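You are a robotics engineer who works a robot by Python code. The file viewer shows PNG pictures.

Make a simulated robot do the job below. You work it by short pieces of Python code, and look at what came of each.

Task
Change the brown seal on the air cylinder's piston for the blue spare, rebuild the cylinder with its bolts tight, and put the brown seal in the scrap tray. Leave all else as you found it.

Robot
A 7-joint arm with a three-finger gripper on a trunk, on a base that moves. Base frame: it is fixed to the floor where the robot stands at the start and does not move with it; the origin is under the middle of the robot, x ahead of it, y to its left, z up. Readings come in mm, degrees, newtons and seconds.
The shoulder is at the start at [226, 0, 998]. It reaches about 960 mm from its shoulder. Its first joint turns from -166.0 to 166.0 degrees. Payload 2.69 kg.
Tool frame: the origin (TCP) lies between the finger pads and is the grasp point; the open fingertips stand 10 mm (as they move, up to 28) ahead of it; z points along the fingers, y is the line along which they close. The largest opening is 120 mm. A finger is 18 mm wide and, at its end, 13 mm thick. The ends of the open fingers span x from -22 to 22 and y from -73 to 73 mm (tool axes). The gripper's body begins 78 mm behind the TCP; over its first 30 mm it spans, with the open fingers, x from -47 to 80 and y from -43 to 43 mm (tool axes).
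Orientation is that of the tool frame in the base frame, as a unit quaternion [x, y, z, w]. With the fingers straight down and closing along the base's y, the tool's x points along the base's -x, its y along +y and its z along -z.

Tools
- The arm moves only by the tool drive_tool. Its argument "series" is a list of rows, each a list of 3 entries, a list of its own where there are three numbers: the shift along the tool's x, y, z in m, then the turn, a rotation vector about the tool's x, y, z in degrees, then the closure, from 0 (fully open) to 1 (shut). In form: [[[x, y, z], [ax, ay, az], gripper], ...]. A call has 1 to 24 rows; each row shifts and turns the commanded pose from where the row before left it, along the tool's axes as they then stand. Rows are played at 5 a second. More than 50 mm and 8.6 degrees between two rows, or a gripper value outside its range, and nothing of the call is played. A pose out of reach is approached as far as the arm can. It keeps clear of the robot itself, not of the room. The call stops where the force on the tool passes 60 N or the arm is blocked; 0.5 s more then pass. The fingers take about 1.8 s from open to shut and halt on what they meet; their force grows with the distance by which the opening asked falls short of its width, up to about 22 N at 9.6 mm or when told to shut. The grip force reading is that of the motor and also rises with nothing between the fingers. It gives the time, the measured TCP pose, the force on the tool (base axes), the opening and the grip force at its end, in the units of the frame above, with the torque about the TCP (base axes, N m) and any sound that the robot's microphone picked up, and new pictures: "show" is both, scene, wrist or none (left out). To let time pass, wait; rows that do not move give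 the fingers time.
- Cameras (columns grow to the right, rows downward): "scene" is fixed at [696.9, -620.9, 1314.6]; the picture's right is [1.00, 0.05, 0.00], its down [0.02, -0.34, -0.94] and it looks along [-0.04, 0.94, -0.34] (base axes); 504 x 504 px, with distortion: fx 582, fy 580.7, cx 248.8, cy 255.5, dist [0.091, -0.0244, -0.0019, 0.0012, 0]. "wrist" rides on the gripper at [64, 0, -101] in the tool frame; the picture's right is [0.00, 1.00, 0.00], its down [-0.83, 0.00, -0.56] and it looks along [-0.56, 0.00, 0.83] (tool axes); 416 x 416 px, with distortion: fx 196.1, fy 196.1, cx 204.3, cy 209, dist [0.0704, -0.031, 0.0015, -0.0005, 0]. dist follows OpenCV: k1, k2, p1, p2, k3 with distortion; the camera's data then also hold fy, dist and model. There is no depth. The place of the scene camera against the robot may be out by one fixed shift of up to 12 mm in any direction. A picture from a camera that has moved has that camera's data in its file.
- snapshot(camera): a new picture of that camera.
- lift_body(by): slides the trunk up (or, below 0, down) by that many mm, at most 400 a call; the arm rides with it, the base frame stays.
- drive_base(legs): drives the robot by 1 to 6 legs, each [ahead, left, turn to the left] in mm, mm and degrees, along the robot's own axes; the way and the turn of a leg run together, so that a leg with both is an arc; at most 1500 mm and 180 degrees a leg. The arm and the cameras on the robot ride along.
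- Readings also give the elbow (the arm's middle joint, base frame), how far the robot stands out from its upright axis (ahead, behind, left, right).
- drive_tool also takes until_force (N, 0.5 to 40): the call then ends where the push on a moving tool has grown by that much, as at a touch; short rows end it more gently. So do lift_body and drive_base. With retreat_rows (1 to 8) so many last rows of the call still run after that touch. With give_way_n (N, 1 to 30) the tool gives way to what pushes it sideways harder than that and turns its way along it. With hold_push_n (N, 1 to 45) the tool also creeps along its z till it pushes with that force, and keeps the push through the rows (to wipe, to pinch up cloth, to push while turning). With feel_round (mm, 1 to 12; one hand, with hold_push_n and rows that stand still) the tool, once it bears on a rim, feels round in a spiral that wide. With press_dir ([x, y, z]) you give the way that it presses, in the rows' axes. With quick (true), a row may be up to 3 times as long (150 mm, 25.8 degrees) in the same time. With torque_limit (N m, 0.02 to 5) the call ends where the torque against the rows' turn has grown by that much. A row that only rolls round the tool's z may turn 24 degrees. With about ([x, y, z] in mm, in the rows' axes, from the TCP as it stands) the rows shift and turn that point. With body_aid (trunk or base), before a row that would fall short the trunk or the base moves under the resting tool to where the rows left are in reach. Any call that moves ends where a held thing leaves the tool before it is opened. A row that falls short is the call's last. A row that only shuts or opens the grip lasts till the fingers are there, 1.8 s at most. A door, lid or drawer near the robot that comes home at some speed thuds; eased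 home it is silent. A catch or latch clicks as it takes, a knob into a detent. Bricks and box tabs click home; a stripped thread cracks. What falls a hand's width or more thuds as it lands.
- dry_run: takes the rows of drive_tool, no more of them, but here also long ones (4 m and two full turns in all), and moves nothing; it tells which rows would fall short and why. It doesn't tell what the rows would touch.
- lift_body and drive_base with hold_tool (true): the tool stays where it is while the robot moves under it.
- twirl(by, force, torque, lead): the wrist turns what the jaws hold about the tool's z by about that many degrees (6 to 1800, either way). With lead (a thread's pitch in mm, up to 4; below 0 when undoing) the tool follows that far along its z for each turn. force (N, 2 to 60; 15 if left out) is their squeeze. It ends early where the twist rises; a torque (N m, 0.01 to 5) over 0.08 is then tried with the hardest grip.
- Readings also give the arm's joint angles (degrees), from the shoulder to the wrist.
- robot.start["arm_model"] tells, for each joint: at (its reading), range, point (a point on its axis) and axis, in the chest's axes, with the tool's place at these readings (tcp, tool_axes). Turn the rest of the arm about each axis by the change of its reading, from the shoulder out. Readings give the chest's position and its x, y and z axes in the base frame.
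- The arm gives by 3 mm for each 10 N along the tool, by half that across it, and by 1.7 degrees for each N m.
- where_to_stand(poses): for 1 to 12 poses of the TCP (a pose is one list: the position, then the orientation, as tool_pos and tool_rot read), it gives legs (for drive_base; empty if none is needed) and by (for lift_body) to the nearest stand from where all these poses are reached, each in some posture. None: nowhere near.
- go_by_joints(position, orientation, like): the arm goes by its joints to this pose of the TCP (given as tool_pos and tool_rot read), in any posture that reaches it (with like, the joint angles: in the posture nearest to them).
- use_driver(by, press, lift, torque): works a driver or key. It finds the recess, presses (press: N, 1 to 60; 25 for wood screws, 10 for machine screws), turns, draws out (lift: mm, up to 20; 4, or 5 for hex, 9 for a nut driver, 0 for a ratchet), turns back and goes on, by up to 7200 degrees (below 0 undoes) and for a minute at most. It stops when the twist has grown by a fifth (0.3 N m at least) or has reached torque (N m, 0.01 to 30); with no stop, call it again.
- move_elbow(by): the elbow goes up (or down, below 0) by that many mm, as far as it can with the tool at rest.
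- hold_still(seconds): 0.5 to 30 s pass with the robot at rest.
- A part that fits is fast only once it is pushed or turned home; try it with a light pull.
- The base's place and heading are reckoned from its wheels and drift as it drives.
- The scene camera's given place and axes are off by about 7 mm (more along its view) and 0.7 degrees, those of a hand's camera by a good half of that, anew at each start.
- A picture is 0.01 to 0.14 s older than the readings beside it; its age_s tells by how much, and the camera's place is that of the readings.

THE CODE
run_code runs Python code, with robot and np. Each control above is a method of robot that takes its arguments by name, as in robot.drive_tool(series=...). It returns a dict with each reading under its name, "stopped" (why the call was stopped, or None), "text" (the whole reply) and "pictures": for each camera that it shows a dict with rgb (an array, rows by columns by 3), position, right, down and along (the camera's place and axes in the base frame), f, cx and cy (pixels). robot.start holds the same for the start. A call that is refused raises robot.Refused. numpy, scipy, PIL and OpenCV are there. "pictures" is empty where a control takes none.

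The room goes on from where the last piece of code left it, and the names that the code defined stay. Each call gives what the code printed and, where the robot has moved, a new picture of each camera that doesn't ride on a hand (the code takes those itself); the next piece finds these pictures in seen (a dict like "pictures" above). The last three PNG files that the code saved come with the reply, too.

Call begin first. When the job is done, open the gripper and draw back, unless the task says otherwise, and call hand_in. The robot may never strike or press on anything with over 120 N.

Request:
begin()

```text
The code runs in /workdir/runs/start0.
time_s: 0.0
tool_pos: [495.8, -182.0, 1029.2]
tool_rot: [0.0, 1.0, 0.0, 0.0]
ft_force: [-0.2, -0.6, 0.0]
ft_torque: [-0.01, -0.02, -0.02]
finger_gap: 120.0
grip_force: 0.1
joint angles: [-29.0, 104.5, 52.8, 120.0, 56.5, 112.4, 77.3]
elbow: [539.5, 143.2, 1106.9]
trunk travel left (down, up): [-575.0, 38.0]
robot x, y, heading: [-4.6, 0.4, 0.0]
stands out: [610.0, 306.0, 306.0, 306.0]
chest position: [125.5, -1.7, 998.2]
chest axes: [[1.0, 0.0, 0.0], [0.0, 1.0, 0.0], [0.0, 0.0, 1.0]]
at 0 s; pictures: scene
```

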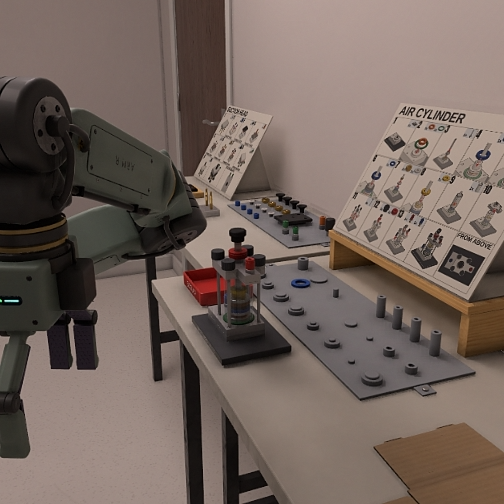

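```python
import numpy as np, cv2, json
from PIL import Image
s=robot.start
print({k:v for k,v in s.items() if k not in('pictures','text')})
for k,p in s['pictures'].items():
    print(k,{a:b for a,b in p.items() if a!='rgb'})
def save(img,name,scale=2,box=None):
    if box: img=img[box[1]:box[3],box[0]:box[2]]
    Image.fromarray(img).resize((int(img.shape[1]*scale),int(img.shape[0]*scale)),Image.LANCZOS).save(name)
sc=s['pictures']['scene']
save(sc['rgb'],'a.png',4,(170,200,480,420))
save(sc['rgb'],'b.png',5,(325,90,504,310))
w=robot.snapshot(camera='wrist')
print(w.keys())
wp=w['pictures']['wrist']
print({a:b for a,b in wp.items() if a!='rgb'})
save(wp['rgb'],'c.png',2)
```

```text
{'stopped': None, 'time_s': 0.0, 'tool_pos': [495.8, -182.0, 1029.2], 'tool_rot': [0.0, 1.0, 0.0, 0.0], 'ft_force': [-0.2, -0.6, 0.0], 'ft_torque': [-0.01, -0.02, -0.02], 'finger_gap': 120.0, 'grip_force': 0.1, 'joint angles': [-29.0, 104.5, 52.8, 120.0, 56.5, 112.4, 77.3], 'elbow': [539.5, 143.2, 1106.9], 'trunk travel left (down, up)': [-575.0, 38.0], 'robot x, y, heading': [-4.6, 0.4, 0.0], 'stands out': [610.0, 306.0, 306.0, 306.0], 'chest position': [125.5, -1.7, 998.2], 'chest axes': [[1.0, 0.0, 0.0], [0.0, 1.0, 0.0], [0.0, 0.0, 1.0]], 'arm_model': {'at': [-29.01, 104.54, 52.8, 120.04, 56.5, 112.38, 77.27], 'range': [[-164.0, 164.0], [-66.0, 124.0], [-147.0, 147.0], [2.0, 147.0], [-164.0, 164.0], [-115.0, 115.0], [-172.0, 172.0]], 'point': [[100.0, 0.0, 100.0], [100.0, 0.0, 0.0], [191.4, 50.7, 27.1], [413.7, 141.8, 111.0], [420.5, 38.7, 172.9], [370.5, -182.1, 266.2], [370.5, -182.1, 196.2]], 'axis': [[0.0, 0.0, -1.0], [0.4849, -0.8745, 0.0], [0.8465, 0.4694, 0.251], [0.4681, -0.4317, -0.771], [-0.2042, -0.9018, 0.3809], [0.9753, -0.2209, -0.0001], [-0.0001, -0.0001, -1.0]], 'slides':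 [False, False, False, False, False, False, False], 'tcp': [370.5, -182.1, 30.8], 'tool_axes': [[-1.0, 0.0005, 0.0001], [0.0005, 1.0, -0.0001], [-0.0001, -0.0001, -1.0]]}}
scene {'position': array([ 696.9, -620.9, 1314.6]), 'right': array([0.9989, 0.0472, 0.    ]), 'down': array([ 0.016, -0.338, -0.941]), 'along': array([-0.0444,  0.94  , -0.3384]), 'f': 582.0, 'cx': 248.8, 'cy': 255.5, 'fy': 580.7, 'dist': array([ 0.091 , -0.0244, -0.0019,  0.0012,  0.    ]), 'model': 'radial', 'age_s': 0.083}
wrist {'position': array([ 433.5, -182.5, 1128.8]), 'right': array([-0.0024,  1.    ,  0.0011]), 'down': array([0.8314, 0.0013, 0.5557]), 'along': array([ 0.5557,  0.0022, -0.8314]), 'f': 196.1, 'cx': 204.3, 'cy': 209.0, 'fy': 196.1, 'dist': array([ 0.0704, -0.031 ,  0.0015, -0.0005,  0.    ]), 'model': 'radial', 'age_s': 0.022}
dict_keys(['stopped', 'text', 'taken', 'pictures'])
{'position': array([ 433.5, -182.5, 1128.8]), 'right': array([-0.0024,  1.    ,  0.0011]), 'down': array([0.8314, 0.0013, 0.5557]), 'along': array([ 0.5557,  0.0022, -0.8314]), 'f': 196.1, 'cx': 204.3, 'cy': 209.0, 'fy': 196.1, 'dist': array([ 0.0704, -0.031 ,  0.0015, -0.0005,  0.    ]), 'model': 'radial', 'age_s': 0.022}
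at 0 s; pictures: a.png, b.png, c.png
```

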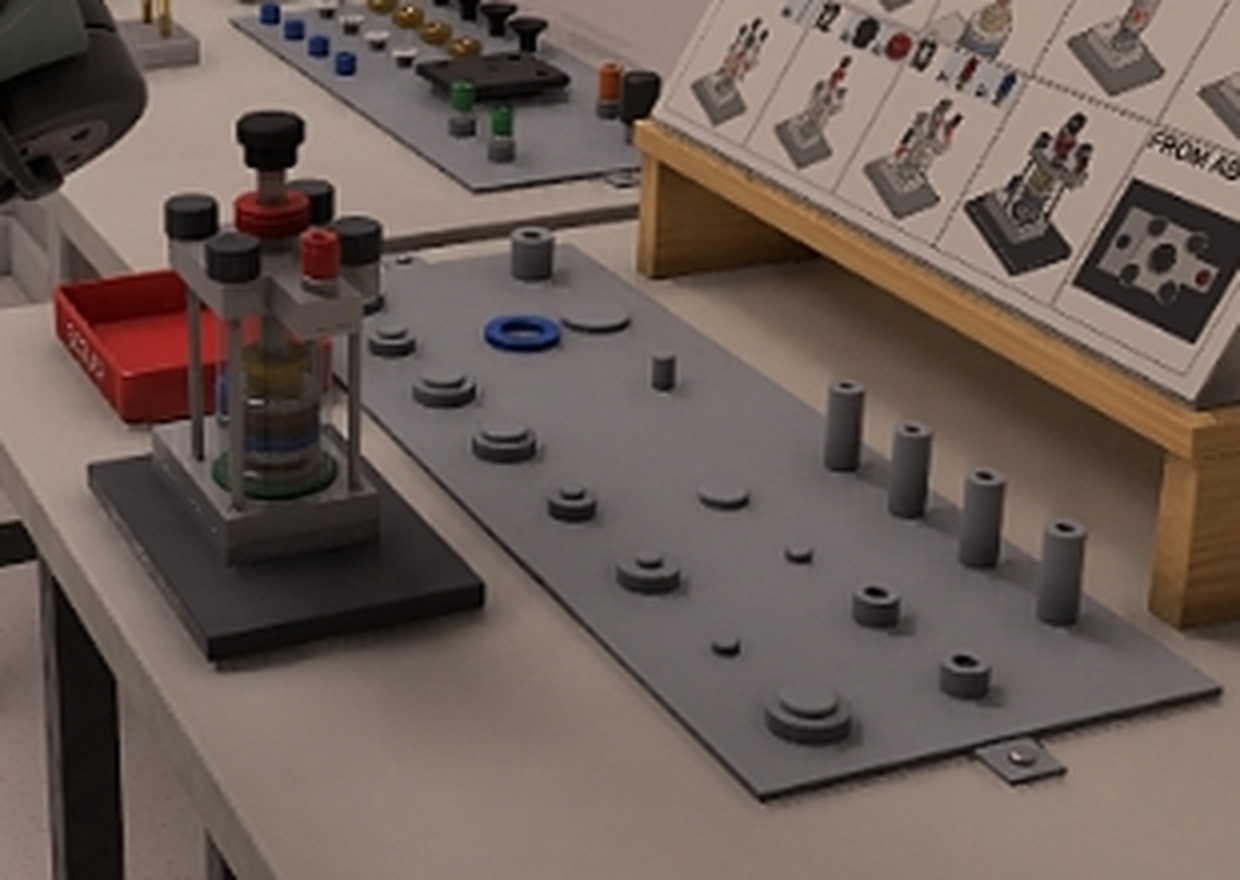

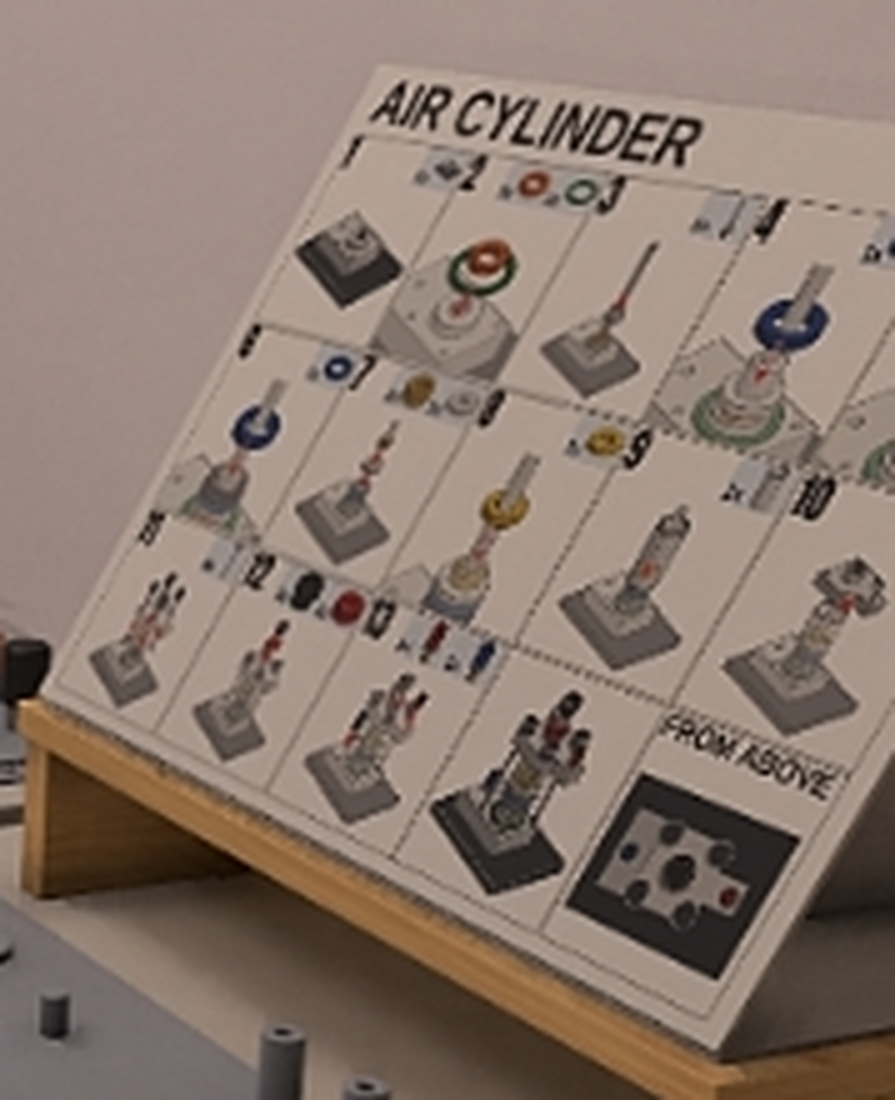

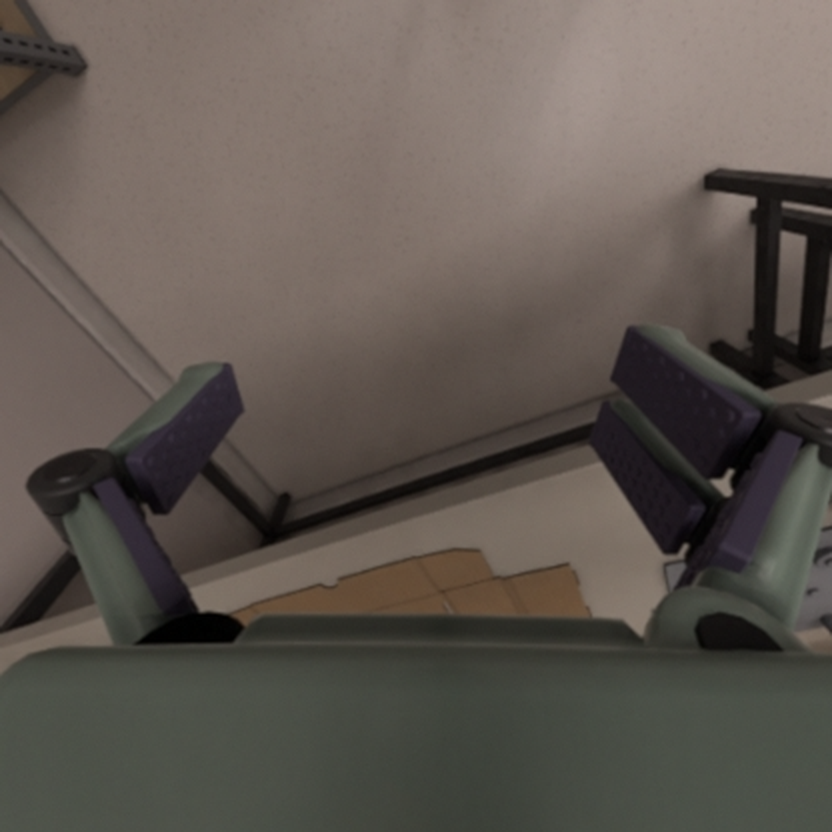

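```python
import time
from scipy.spatial.transform import Rotation as Rot
from scipy.optimize import least_squares
S={'last':robot.start,'grip':0.0}
def upd(r):
    if 'tool_pos' in r: S['last']=r
    return r
def P(): return np.array(S['last']['tool_pos'],float)
def RR(): return Rot.from_quat(S['last']['tool_rot'])
def brief(r):
    print({k:r.get(k) for k in ['stopped','time_s','tool_pos','ft_force','ft_torque','finger_gap','grip_force']}, 'rot',np.round(yawtilt(),1), 'j',r.get('joint angles'))
R0=Rot.from_quat([0,1,0,0])
def Rd(yaw=0,tilt=0,roll=0):
    # yaw about base z; tilt about tool y
    return Rot.from_euler('z',yaw,degrees=True)*R0*Rot.from_euler('y',tilt,degrees=True)*Rot.from_euler('x',roll,degrees=True)
def yawtilt(R=None):
    R=RR() if R is None else R
    M=R.as_matrix(); 
    return [np.degrees(np.arctan2(-M[0,1],M[1,1])),np.degrees(np.arcsin(M[0,2])),np.degrees(np.arcsin(M[1,2]))]
def rows_to(p0,Ra,p1,Rb,g,step=45,astep=8):
    d=np.array(p1,float)-p0; rv=(Ra.inv()*Rb).as_rotvec()
    n=max(1,int(np.ceil(np.linalg.norm(d)/step)),int(np.ceil(np.degrees(np.linalg.norm(rv))/astep)))
    rows=[];Rc=Ra
    for i in range(n):
        rows.append([(Rc.inv().apply(d/n)/1000).tolist(),np.degrees(rv/n).tolist(),float(g)])
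        Rc=Rc*Rot.from_rotvec(rv/n)
    return rows
def ray(pic,uv):
    K=np.array([[pic['f'],0,pic['cx']],[0,pic['fy'],pic['cy']],[0,0,1]])
    n=cv2.undistortPointsIter(np.array([[uv]],float),K,np.array(pic['dist']),None,None,(3,50,1e-9))[0,0]
    d=pic['along']+n[0]*pic['right']+n[1]*pic['down']
    return d/np.linalg.norm(d)
def onz(pic,uv,z):
    d=ray(pic,uv); return pic['position']+d*(z-pic['position'][2])/d[2]
def proj(pic,X):
    X=np.atleast_2d(np.array(X,float))-pic['position']
    z=X@pic['along'];x=X@pic['right']/z;y=X@pic['down']/z
    k1,k2,p1,p2,k3=pic['dist'];r2=x*x+y*y;f=1+k1*r2+k2*r2*r2
    xd=x*f+2*p1*x*y+p2*(r2+2*x*x);yd=y*f+p1*(r2+2*y*y)+2*p2*x*y
    return np.squeeze(np.stack([pic['f']*xd+pic['cx'],pic['fy']*yd+pic['cy']],1))
def tri(obs):
    A=np.zeros((3,3));b=np.zeros(3)
    for pic,uv in obs:
        d=ray(pic,uv);M=np.eye(3)-np.outer(d,d);A+=M;b+=M@pic['position']
    X=np.linalg.solve(A,b)
    return X,[np.round(proj(p,X)-uv,1).tolist() for p,uv in obs]
PICS={}
def snap(name=None,cam='wrist'):
    p=robot.snapshot(camera=cam)['pictures'][cam]
    p=dict(p);p['tp']=P();p['tR']=RR()
    if name: PICS[name]=p
    return p
# table edge, from both cameras
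for z in (800,850,880,900,930):
    print(z,[np.round(onz(sc,uv,z)[:2]) for uv in [(152,282),(282,504),(361,399),(475,373)]],[np.round(onz(wp,uv,z)[:2]) for uv in [(333,282),(285,282),(240,275)]], np.round(onz(sc,(374,446),z)[:2]))
```

```text
800 [array([414., 616.]), array([710., -61.]), array([833., 162.]), array([1030.,  250.])] [array([879., 152.]), array([883.,  30.]), array([857., -89.])] [835.  51.]
850 [array([442., 496.]), array([ 708., -116.]), array([820.,  86.]), array([998., 166.])] [array([811., 101.]), array([814.,  -2.]), array([ 792., -104.])] [822. -14.]
880 [array([458., 424.]), array([ 708., -148.]), array([812.,  40.]), array([978., 115.])] [array([771.,  70.]), array([773., -21.]), array([ 754., -112.])] [814. -53.]
900 [array([469., 376.]), array([ 707., -170.]), array([806.,  10.]), array([965.,  81.])] [array([744.,  50.]), array([746., -34.]), array([ 728., -118.])] [808. -80.]
930 [array([486., 304.]), array([ 706., -203.]), array([799., -36.]), array([946.,  30.])] [array([703.,  20.]), array([705., -54.]), array([ 689., -126.])] [ 800. -119.]
at 0 s; pictures: none, as the robot has not moved
```

```python
AM=robot.start['arm_model']
AT=np.array(AM['at']);PT=np.array(AM['point']);AX=np.array(AM['axis']);RG=np.array(AM['range'])
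AX=AX/np.linalg.norm(AX,axis=1)[:,None]
def fk(q):
    R=np.eye(3);t=np.zeros(3);pts=[]
    for i in range(7):
        pts.append(R@PT[i]+t)
        Ri=Rot.from_rotvec(AX[i]*np.radians(q[i]-AT[i])).as_matrix()
        ti=PT[i]-Ri@PT[i]
        t=R@ti+t;R=R@Ri
    return R@np.array(AM['tcp'])+t, R@np.array(AM['tool_axes']).T, np.array(pts)
def ik(p,R,q0,w=0.02):
    def f(q):
        a,b,_=fk(q)
        return np.r_[a-p,Rot.from_matrix(b.T@R).as_rotvec()*300,w*(q-q0)]
    r=least_squares(f,np.clip(q0,RG[:,0]+2.1,RG[:,1]-2.1),bounds=(RG[:,0]+2,RG[:,1]-2))
    return r.x,np.linalg.norm(r.fun[:6])
# max height of the TCP (rel. to chest) for a vertical tool against distance from shoulder
for d in (250,300,350,400,450,500,550,600,650):
    out=[]
    for z in (-180,-100,0,50,80,110,140,170):
        q,e=ik(np.array([100+d,0,z]),R0.as_matrix(),AT)
        out.append((z,round(e,1),int(fk(q)[2][3][2])))
    print(d,out)
print(robot.dry_run(series=[[[0,0,-0.1],[0,0,0],0]])['text'])
```

```text
250 [(-180, np.float64(22.1), -65), (-100, np.float64(0.0), -18), (0, np.float64(0.0), 74), (50, np.float64(0.0), 121), (80, np.float64(0.0), 150), (110, np.float64(0.0), 179), (140, np.float64(0.0), 208), (170, np.float64(16.3), 214)]
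300 [(-180, np.float64(0.0), -37), (-100, np.float64(0.0), -15), (0, np.float64(0.0), 77), (50, np.float64(0.0), 124), (80, np.float64(0.0), 153), (110, np.float64(0.0), 181), (140, np.float64(0.0), 210), (170, np.float64(19.3), 212)]
350 [(-180, np.float64(0.0), -25), (-100, np.float64(0.0), -12), (0, np.float64(0.0), 79), (50, np.float64(0.0), 127), (80, np.float64(0.0), 155), (110, np.float64(0.0), 183), (140, np.float64(2.7), 208), (170, np.float64(22.3), 209)]
400 [(-180, np.float64(0.0), -15), (-100, np.float64(0.0), 0), (0, np.float64(0.0), 82), (50, np.float64(0.0), 129), (80, np.float64(0.0), 157), (110, np.float64(0.0), 186), (140, np.float64(5.9), 206), (170, np.float64(25.4), 207)]
450 [(-180, np.float64(0.0), -7), (-100, np.float64(0.0), 14), (0, np.float64(0.0), 84), (50, np.float64(0.0), 131), (80, np.float64(0.0), 159), (110, np.float64(0.0), 187), (140, np.float64(9.1), 203), (170, np.float64(28.5), 204)]
500 [(-180, np.float64(0.0), 0), (-100, np.float64(0.0), 28), (0, np.float64(0.0), 87), (50, np.float64(0.0), 133), (80, np.float64(0.0), 161), (110, np.float64(0.0), 189), (140, np.float64(12.3), 200), (170, np.float64(31.8), 202)]
550 [(-180, np.float64(0.0), 6), (-100, np.float64(0.0), 39), (0, np.float64(0.0), 89), (50, np.float64(0.0), 135), (80, np.float64(0.0), 163), (110, np.float64(0.0), 191), (140, np.float64(15.8), 197), (170, np.float64(35.2), 199)]
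600 [(-180, np.float64(0.0), 12), (-100, np.float64(0.0), 49), (0, np.float64(0.0), 100), (50, np.float64(0.0), 138), (80, np.float64(0.0), 165), (110, np.float64(0.3), 191), (140, np.float64(19.8), 194), (170, np.float64(39.2), 196)]
650 [(-180, np.float64(0.0), 18), (-100, np.float64(0.0), 57), (0, np.float64(0.0), 110), (50, np.float64(0.1), 141), (80, np.float64(0.6), 163), (110, np.float64(11.9), 178), (140, np.float64(26.8), 185), (170, np.float64(45.5), 191)]
every row is in reach
at 0 s; pictures: scene
```

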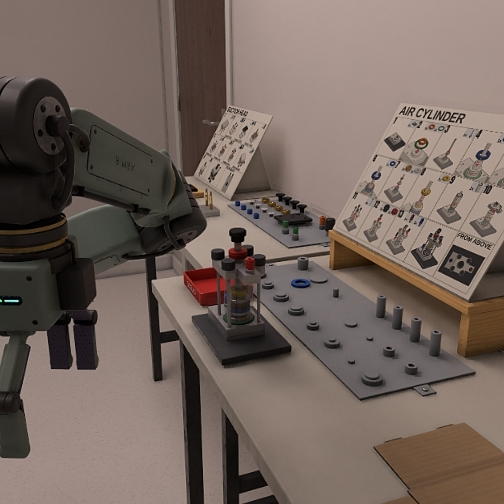

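```python
r=upd(robot.lift_body(by=36));brief(r)
def go(p,R=None,g=None,step=45,astep=8,show=None,quiet=False,**kw):
    R=RR() if R is None else R
    g=S['grip'] if g is None else g
    S['grip']=g
    rows=rows_to(P(),RR(),p,R,g,step,astep)
    while rows:
        r=upd(robot.drive_tool(series=rows[:24],**kw));rows=rows[24:]
        if r['stopped']: break
    if not quiet or r['stopped']: brief(r)
    return r
r=go([520,-100,1150],Rd(0))
print(r['text'])
```

```text
{'stopped': None, 'time_s': 1.1, 'tool_pos': [496.0, -181.4, 1064.9], 'ft_force': [-0.3, -0.3, -0.3], 'ft_torque': [0.02, -0.01, 0.02], 'finger_gap': 120.0, 'grip_force': 0.0} rot [-0.  0.  0.] j [-29.0, 104.8, 52.7, 119.8, 56.2, 112.4, 77.4]
{'stopped': None, 'time_s': 2.1, 'tool_pos': [521.1, -100.0, 1150.1], 'ft_force': [-0.3, -0.3, -0.7], 'ft_torque': [0.02, -0.01, 0.01], 'finger_gap': 120.0, 'grip_force': 0.0} rot [-0.1 -0.1 -0.2] j [-46.2, 114.9, 46.9, 110.3, 47.2, 115.6, 95.7]
time_s: 2.1
tool_pos: [521.1, -100.0, 1150.1]
tool_rot: [0.001, 1.0, -0.002, -0.001]
ft_force: [-0.3, -0.3, -0.7]
ft_torque: [0.02, -0.01, 0.01]
finger_gap: 120.0
grip_force: 0.0
joint angles: [-46.2, 114.9, 46.9, 110.3, 47.2, 115.6, 95.7]
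elbow: [463.7, 211.5, 1206.9]
joints allow a turn about the tool's z of: [70.0, -270.0]
trunk travel left (down, up): [-611.0, 2.0]
robot x, y, heading: [-4.6, 0.4, 0.0]
stands out: [567.0, 306.0, 306.0, 306.0]
chest position: [126.3, 0.2, 1033.0]
chest axes: [[1.0, -0.0001, -0.0002], [0.0001, 1.0, 0.0002], [0.0002, -0.0002, 1.0]]
at 2 s; pictures: scene
```

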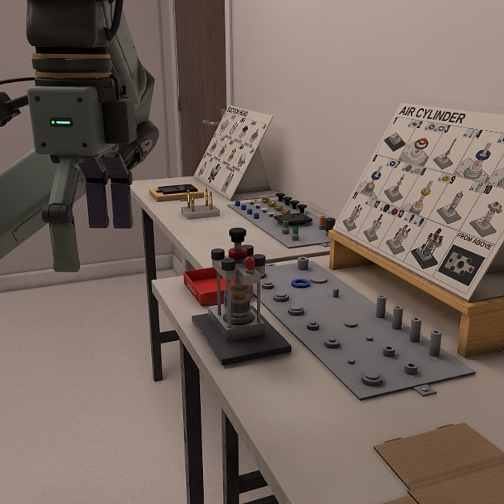

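```python
r=upd(robot.drive_base(legs=[[0,0,23.5],[150,0,0]]));print(r['text'])
p=snap('w0');save(p['rgb'][::-1,::-1],'a.png',2)
```

```text
time_s: 4.9
tool_pos: [653.2, 172.4, 1148.8]
tool_rot: [-0.202, 0.979, 0.0, 0.0]
ft_force: [0.6, -0.3, -0.4]
ft_torque: [-0.01, 0.01, 0.0]
finger_gap: 120.0
grip_force: 0.1
joint angles: [-46.1, 115.0, 47.0, 110.4, 47.3, 115.6, 95.6]
elbow: [479.9, 431.8, 1206.5]
trunk travel left (down, up): [-611.0, 2.0]
robot x, y, heading: [134.2, 60.1, 23.1]
stands out: [567.0, 306.0, 306.0, 306.0]
chest position: [251.7, 108.8, 1034.1]
chest axes: [[0.9181, 0.3963, -0.0004], [-0.3963, 0.9181, 0.0], [0.0004, 0.0002, 1.0]]
at 5 s; pictures: scene, a.png
```

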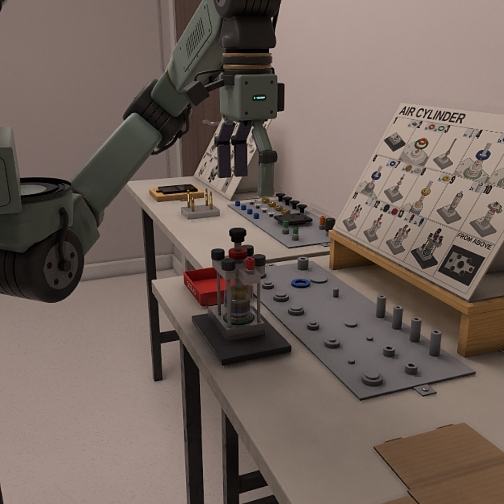

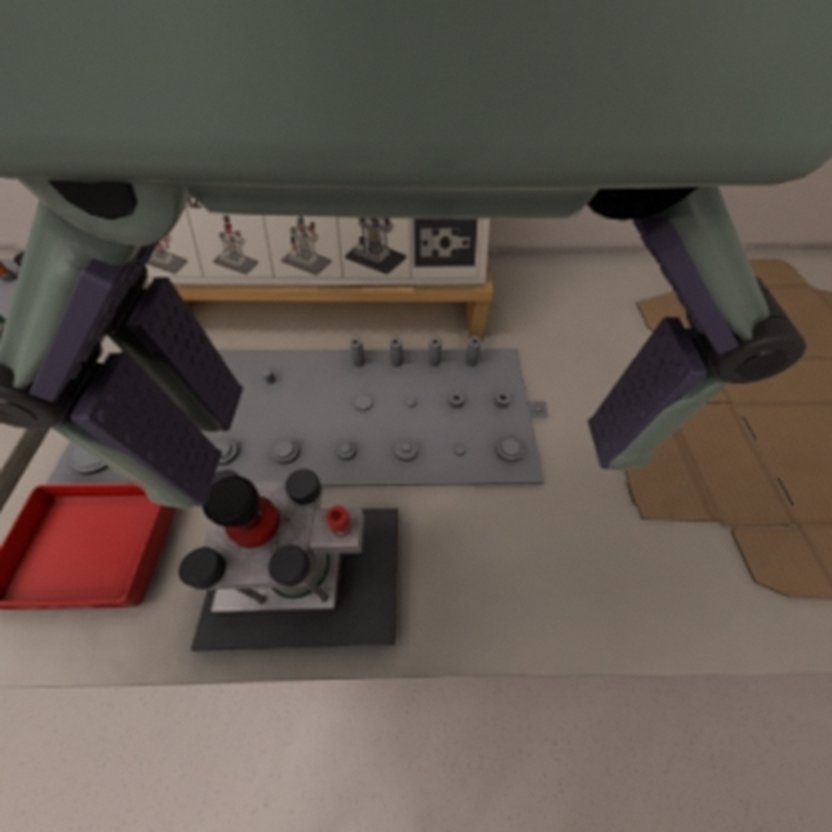

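```python
RW=Rot.from_euler('z',23.0,degrees=True);RWi=RW.inv()
def P(): return RWi.apply(np.array(S['last']['tool_pos'],float))
def RR(): return RWi*Rot.from_quat(S['last']['tool_rot'])
def F(r=None): return RWi.apply(np.array((r or S['last'])['ft_force'],float))
def TQ(r=None): return RWi.apply(np.array((r or S['last'])['ft_torque'],float))
def toW(p):
    p=dict(p)
    for k in('position','right','down','along'): p[k]=RWi.apply(np.array(p[k],float))
    return p
np.set_printoptions(suppress=True,precision=2,linewidth=150)
def brief(r):
    ex=[l for l in r['text'].split('\n') if not l.startswith(('time_s','tool_','ft_','finger_gap','grip_force','joint','elbow','trunk','robot x','stands','chest'))]
    print('t',r['time_s'],'P',np.round(P(),1),'ypr',np.round(yawtilt(),1),'F',np.round(F(),1),'T',np.round(TQ(),2),'gap',r['finger_gap'],'gf',r['grip_force'],'elb',np.round(RWi.apply(r['elbow'])),'j',np.round(r['joint angles']).astype(int).tolist(),'STOP' if r['stopped'] else '',r['stopped'] or '',ex or '')
def snap(name=None,cam='wrist'):
    p=toW(robot.snapshot(camera=cam)['pictures'][cam])
    p['tp']=P();p['tR']=RR()
    if name: PICS[name]=p
    return p
PICS['w0']=toW(PICS['w0']);PICS['w0']['tp']=P();PICS['w0']['tR']=RR()
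from PIL import ImageDraw
def view(p,name,scale=2.5,box=None,flip=None,marks=None,grid=20,gain=1.0):
    # shows crop with tick labels in raw pixel coordinates; wrist pictures are turned by 180 deg
    img=p['rgb'];H,W=img.shape[:2]
    if flip is None: flip=(W==416)
    box=box or (0,0,W,H);box=[int(max(0,box[0])),int(max(0,box[1])),int(min(W,box[2])),int(min(H,box[3]))]
    c=np.clip(img[box[1]:box[3],box[0]:box[2]].astype(float)*gain,0,255).astype(np.uint8)
    w,h=int(c.shape[1]*scale),int(c.shape[0]*scale)
    im=Image.fromarray(c).resize((w,h),Image.BICUBIC)
    if flip: im=im.rotate(180)
    def T(u,v):
        x=(u-box[0]+.5)*scale;y=(v-box[1]+.5)*scale
        return (w-x,h-y) if flip else (x,y)
    d=ImageDraw.Draw(im)
    if grid:
        for u in range(0,W,grid):
            if box[0]<=u<box[2]: x,_=T(u,0);d.line([x,0,x,6],fill='yellow');d.text((x-8,7),str(u),fill='yellow')
        for v in range(0,H,grid):
            if box[1]<=v<box[3]: _,y=T(0,v);d.line([0,y,6,y],fill='yellow');d.text((8,y-5),str(v),fill='yellow')
    if marks is not None:
        for m in marks:
            m=np.atleast_2d(m)
            uv=np.atleast_2d(proj(p,m)) if m.shape[1]==3 else m
            for u,v in uv:
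                x,y=T(u,v);rr=1 if len(uv)>8 else 2;d.ellipse([x-rr,y-rr,x+rr,y+rr],fill=(0,255,0))
    if name: im.save(name)
    S['view']=(box,scale,flip,w,h)
    return im
def unview(x,y,v=None):
    box,scale,flip,w,h=v or S['view']
    if flip: x,y=w-x,h-y
    return (x/scale-.5+box[0],y/scale-.5+box[1])
brief(S['last'])
print(Rd(0,40).as_matrix())
```

```text
t 4.9 P [ 668.6  -96.5 1148.8] ypr [0.3 0.  0. ] F [ 0.4 -0.5 -0.4] T [-0.01  0.01  0.  ] gap 120.0 gf 0.1 elb [ 610.  210. 1206.] j [-46, 115, 47, 110, 47, 116, 96]   
[[-0.77  0.   -0.64]
 [ 0.    1.    0.  ]
 [ 0.64  0.   -0.77]]
at 5 s; pictures: none, as the robot has not moved
```

```python
r=go([780,-60,1160],Rd(0,-45))
p=snap('s1');view(p,'a.png',2.5)
r=go([820,40,1160],Rd(0,-50))
p=snap('s2');view(p,'b.png',2.5)
```

```text
t 6.6 P [ 779.7  -60.  1162.2] ypr [-0.3 45.  -0.1] F [-0.6 -0.4 -0.4] T [ 0.    0.03 -0.03] gap 120.0 gf 0.1 elb [ 562.  270. 1189.] j [-59, 112, 44, 127, 88, 100, 107]   
t 7.8 P [ 820.5   38.8 1158.6] ypr [ 0.2 50.   0.1] F [-0.7  0.2  0. ] T [ 0.01 -0.    0.  ] gap 120.0 gf 0.0 elb [ 511.  324. 1124.] j [-70, 100, 44, 127, 96, 94, 122]
at 8 s; pictures: scene, a.png, b.png
```

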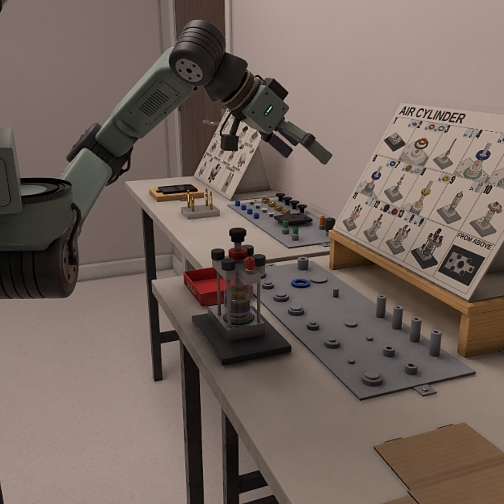

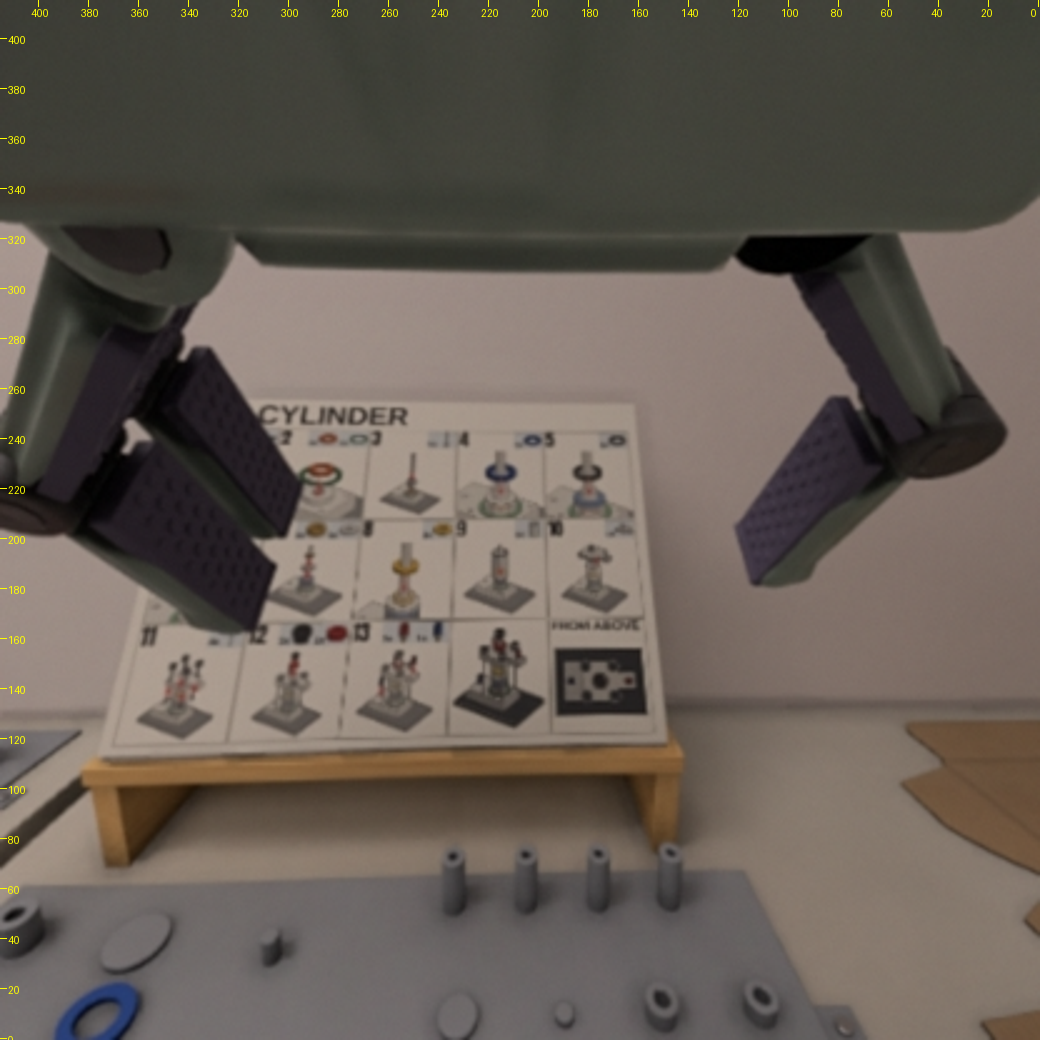

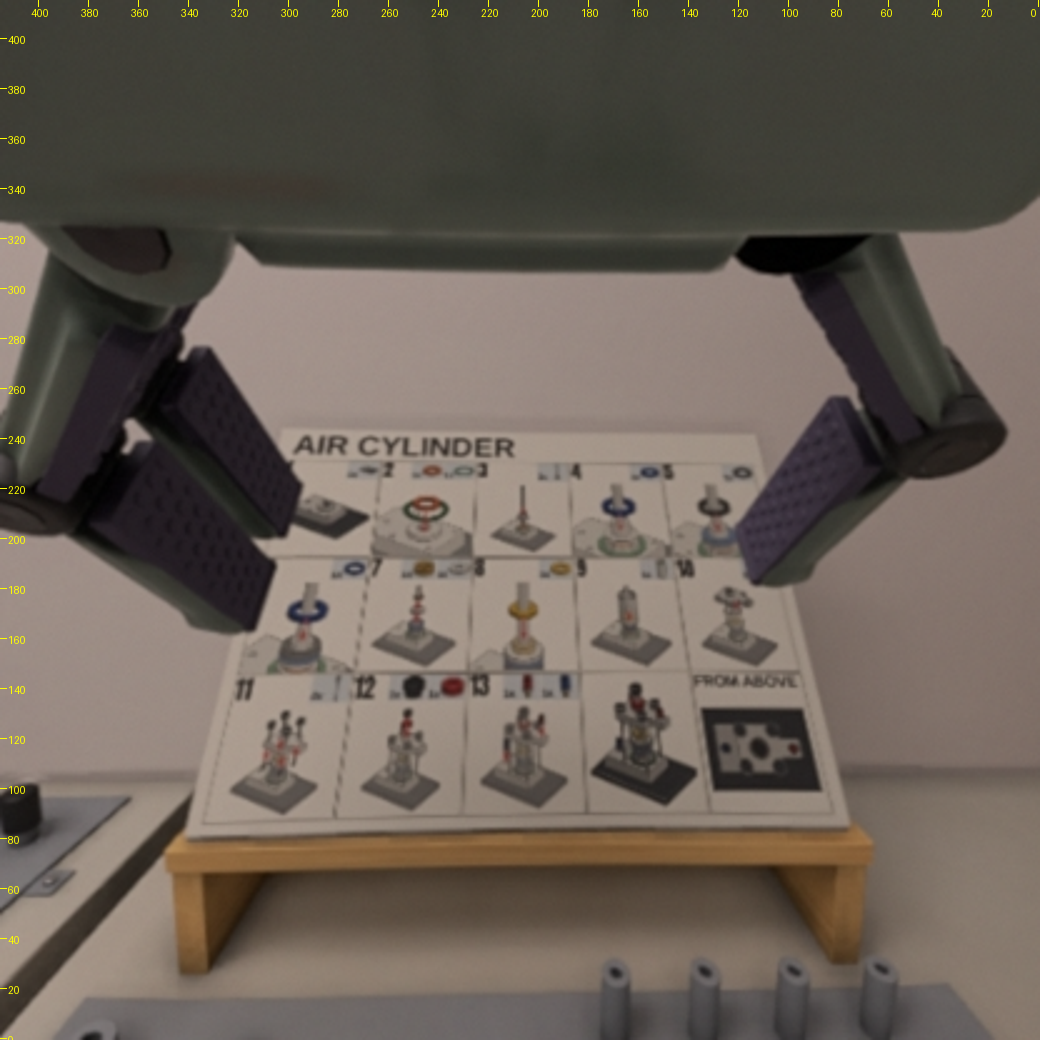

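```python
s1,s2=PICS['s1'],PICS['s2']
def T2(a,b): return tri([(s1,unview(*a)),(s2,unview(*b))])
for n,a,b in [('BL',(101,757),(187,836)),('BR',(667,741),(849,825)),('TR',(634,404),(756,435)),('post1',(453,856),(616,972)),('post4',(670,852),(881,968)),('leg',(118,866),(193,973))]:
    print(n,T2(a,b))
```

```text
BL (array([991.53, 249.68, 942.79]), [[0.0, -0.1], [-0.1, 0.1]])
BR (array([1004.36, -166.1 ,  944.49]), [[-0.0, -0.1], [0.1, 0.2]])
TR (array([1150.3 , -161.05, 1199.84]), [[-0.0, -0.1], [0.0, 0.1]])
post1 (array([951.69,  -9.78, 896.49]), [[-0.0, 0.0], [0.0, 0.0]])
post4 (array([ 955.88, -156.66,  896.54]), [[-0.0, 0.0], [0.0, 0.0]])
leg (array([990.08, 250.66, 850.57]), [[0.2, -0.2], [-0.2, 0.3]])
at 8 s; pictures: none, as the robot has not moved
```

```python
BL=np.array([991.5,249.7,942.8]);BR=np.array([1004.4,-166.1,944.5]);TR=np.array([1150.3,-161,1199.8])
bu=(BR-BL)/np.linalg.norm(BR-BL);bv=(TR-BR);bv-=bu*(bv@bu);bv/=np.linalg.norm(bv);bn=np.cross(bu,bv);print(bn)
CAMT=np.array([64,0,-101.])
def rect(p,O,u,v,w,h,s):
    a,b=np.meshgrid(np.arange(int(w*s))/s,h-np.arange(int(h*s))/s)
    X=O+a.reshape(-1,1)*u+b.reshape(-1,1)*v
    uv=proj(p,X).reshape(a.shape+(2,)).astype(np.float32)
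    return cv2.remap(p['rgb'],uv[...,0],uv[...,1],cv2.INTER_CUBIC)
R=Rd(1.8,-26)
rowsimg=[]
for j,vv in enumerate((220,135,50)):
    ims=[]
    order=range(5) if j%2==0 else range(4,-1,-1)
    for i in order:
        uu=10+79.3*(i+.5)
        C=BL+bu*uu+bv*vv+bn*170
        r=go(C-R.apply(CAMT),R,quiet=True)
        if r['stopped']: raise SystemExit
        p=snap(f'b{j}{i}')
        ims.append((i,rect(p,BL+bu*(uu-45)+bv*(vv-47),bu,bv,90,94,5)))
    brief(r)
    ims=[m for _,m in sorted(ims,key=lambda t:t[0])]
    im=np.vstack([np.hstack(ims[:3]),np.hstack(ims[3:]+[ims[0]*0])])
    Image.fromarray(np.clip(im*1.3,0,255).astype(np.uint8)).save(f'r{j}.png')
```

```text
[-0.87 -0.02  0.5 ]
t 13.1 P [1065.6 -116.  1158.2] ypr [ 1.8 26.3  0.8] F [-0.6  0.1  0.1] T [ 0.01  0.01 -0.02] gap 120.0 gf 0.2 elb [ 694.   53. 1197.] j [-15, 115, 74, 48, 97, 97, 144]   
t 17.3 P [1011.2  201.5 1082.3] ypr [ 1.3 25.9  0.4] F [ 0.5  0.3 -0.3] T [-0.01 -0.02 -0.01] gap 120.0 gf 0.1 elb [ 596.  270. 1127.] j [-55, 103, 66, 71, 93, 93, 162]   
t 21.4 P [ 982.3 -117.2 1010.3] ypr [ 1.9 25.8  0.9] F [-0.6  0.7  0.2] T [ 0.01  0.02 -0.01] gap 120.0 gf 0.1 elb [ 686.  164. 1118.] j [-33, 102, 74, 91, 100, 93, 120]
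at 21 s; pictures: scene, r0.png, r1.png, r2.png
```

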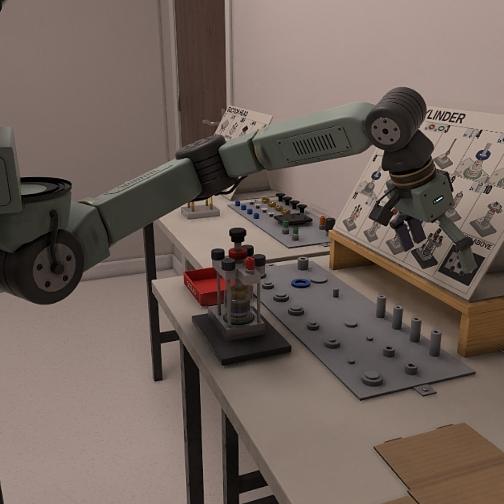

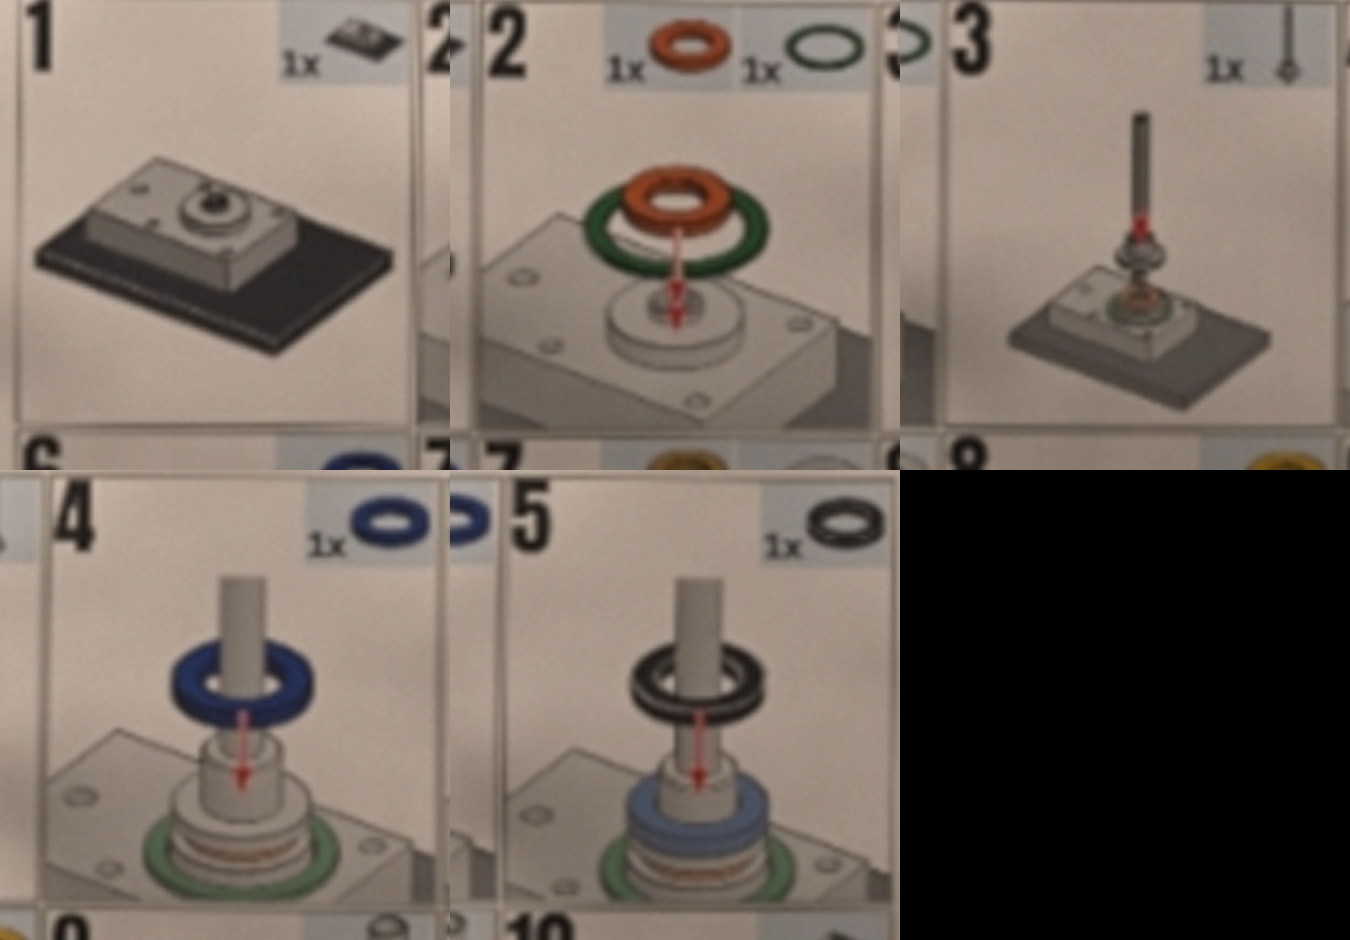

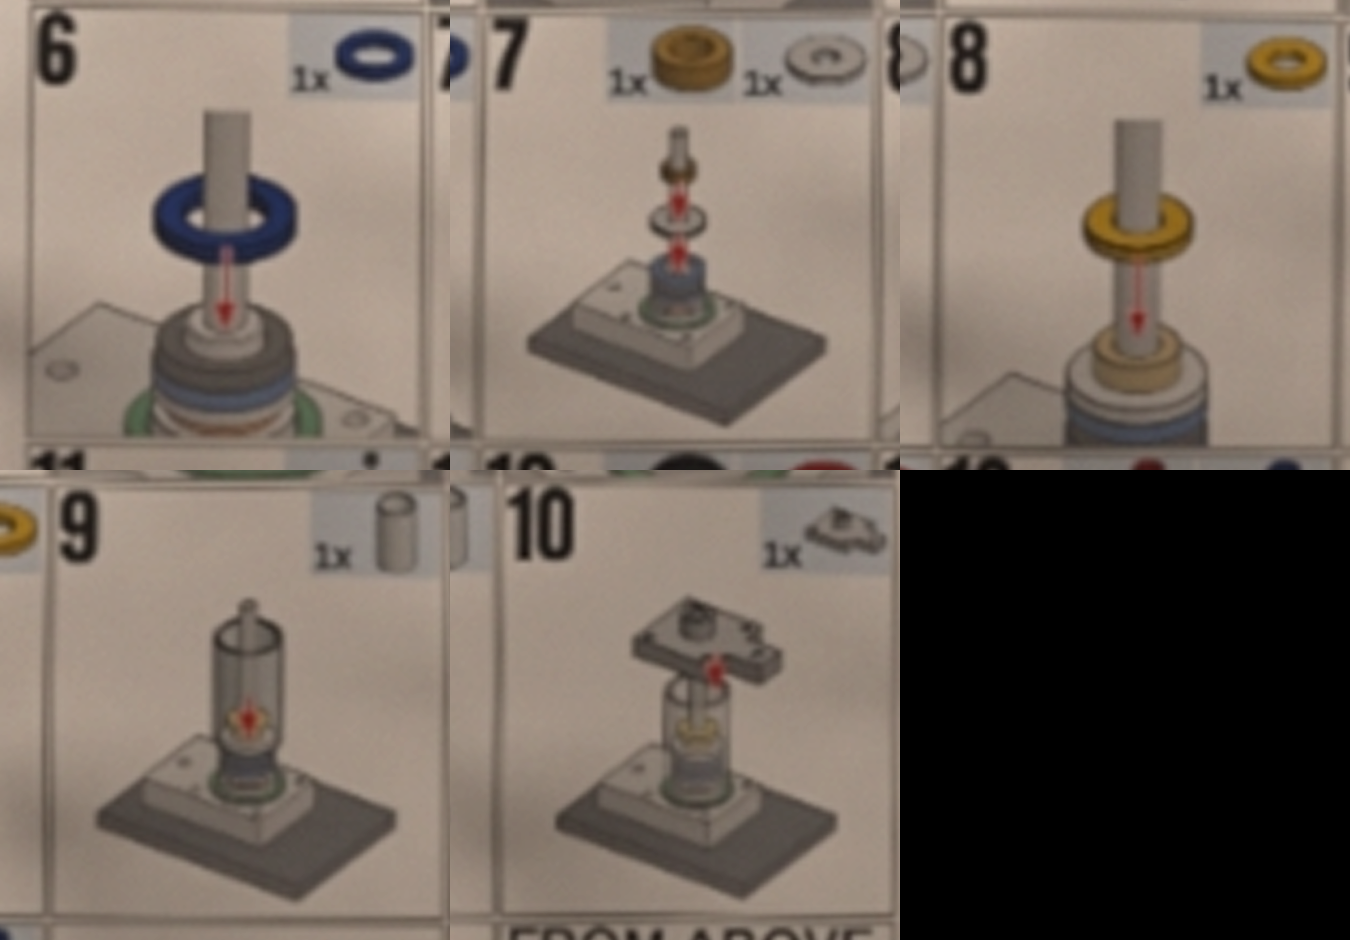

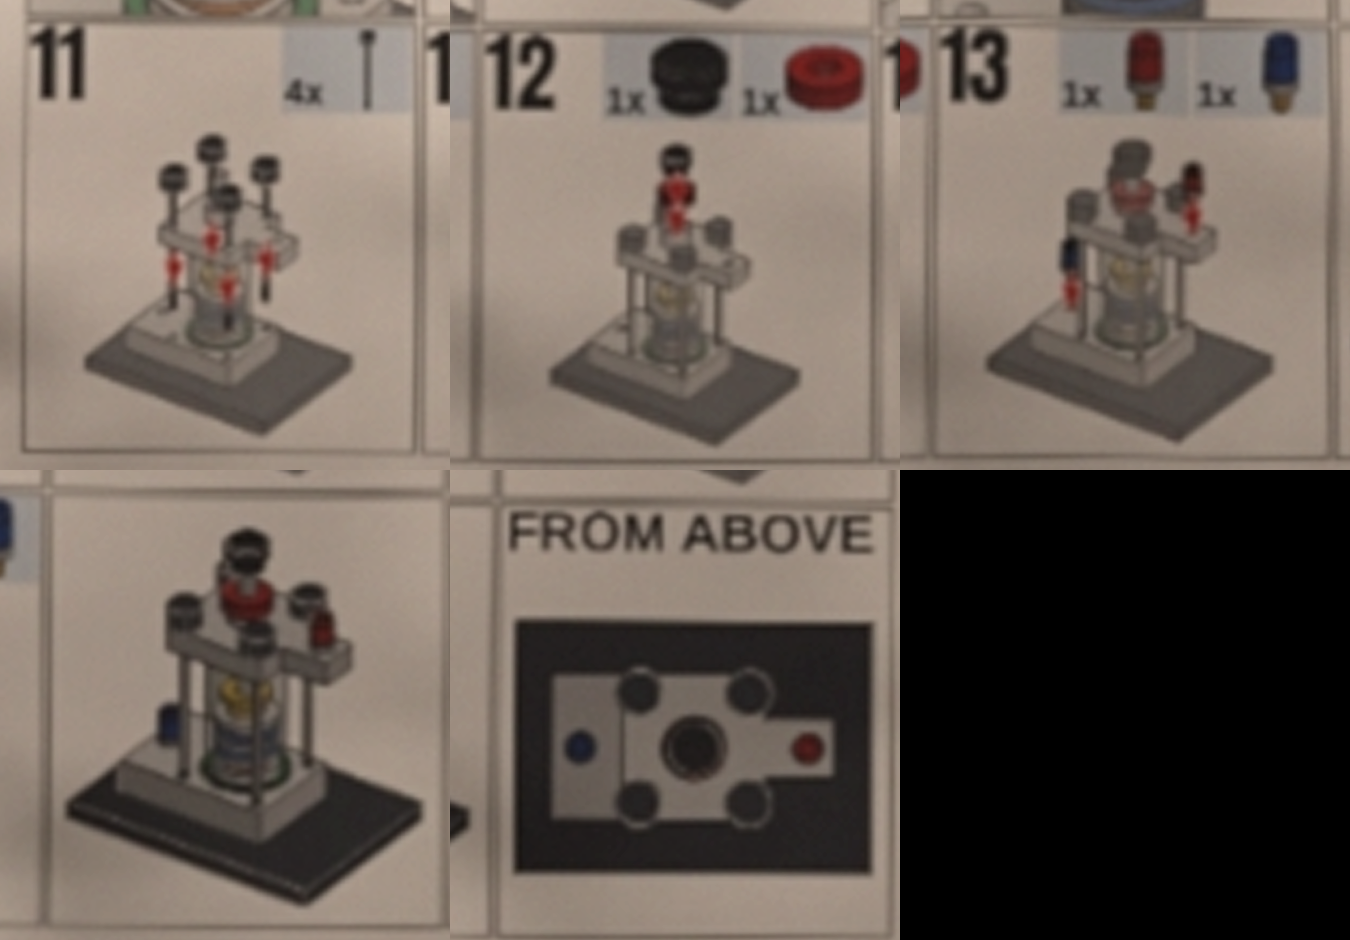

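```python
r=go([900,-110,1100],Rd(0,0))
r=go([860,-110,1000],Rd(0,0));p=snap('m1');view(p,'a.png',2.5,gain=1.2)
r=go([860,20,1000],Rd(0,0));p=snap('m2');view(p,'b.png',2.5,gain=1.2)
r=go([860,150,1000],Rd(0,0));p=snap('m3');view(p,'c.png',2.5,gain=1.2)
```

```text
t 22.7 P [ 898.8 -108.3 1099.8] ypr [-0.2  0.1 -0. ] F [-0.2 -0.3 -0.6] T [-0.02 -0.01  0.01] gap 120.0 gf 0.1 elb [ 679.  135. 1179.] j [-28, 112, 69, 75, 73, 114, 127]   
t 23.7 P [ 859.9 -110.2 1000.6] ypr [-0.   0.2  0.1] F [-0.4  0.2 -0.3] T [-0.02 -0.    0.01] gap 120.0 gf 0.0 elb [ 666.  184. 1141.] j [-37, 106, 75, 95, 72, 103, 118]   
t 24.7 P [861.8  21.6 999.4] ypr [ 0.2 -0.3 -0.2] F [-0.8  0.1 -0.7] T [ 0.01 -0.04 -0.02] gap 120.0 gf 0.1 elb [ 604.  261. 1142.] j [-54, 106, 74, 97, 71, 103, 132]   
t 25.7 P [859.  149.9 999.8] ypr [-0.3 -0.1  0.1] F [-0.1  0.4 -0.4] T [ 0.03 -0.   -0.02] gap 120.0 gf 0.0 elb [ 543.  305. 1143.] j [-66, 106, 76, 94, 72, 103, 149]
at 26 s; pictures: scene, a.png, b.png, c.png
```

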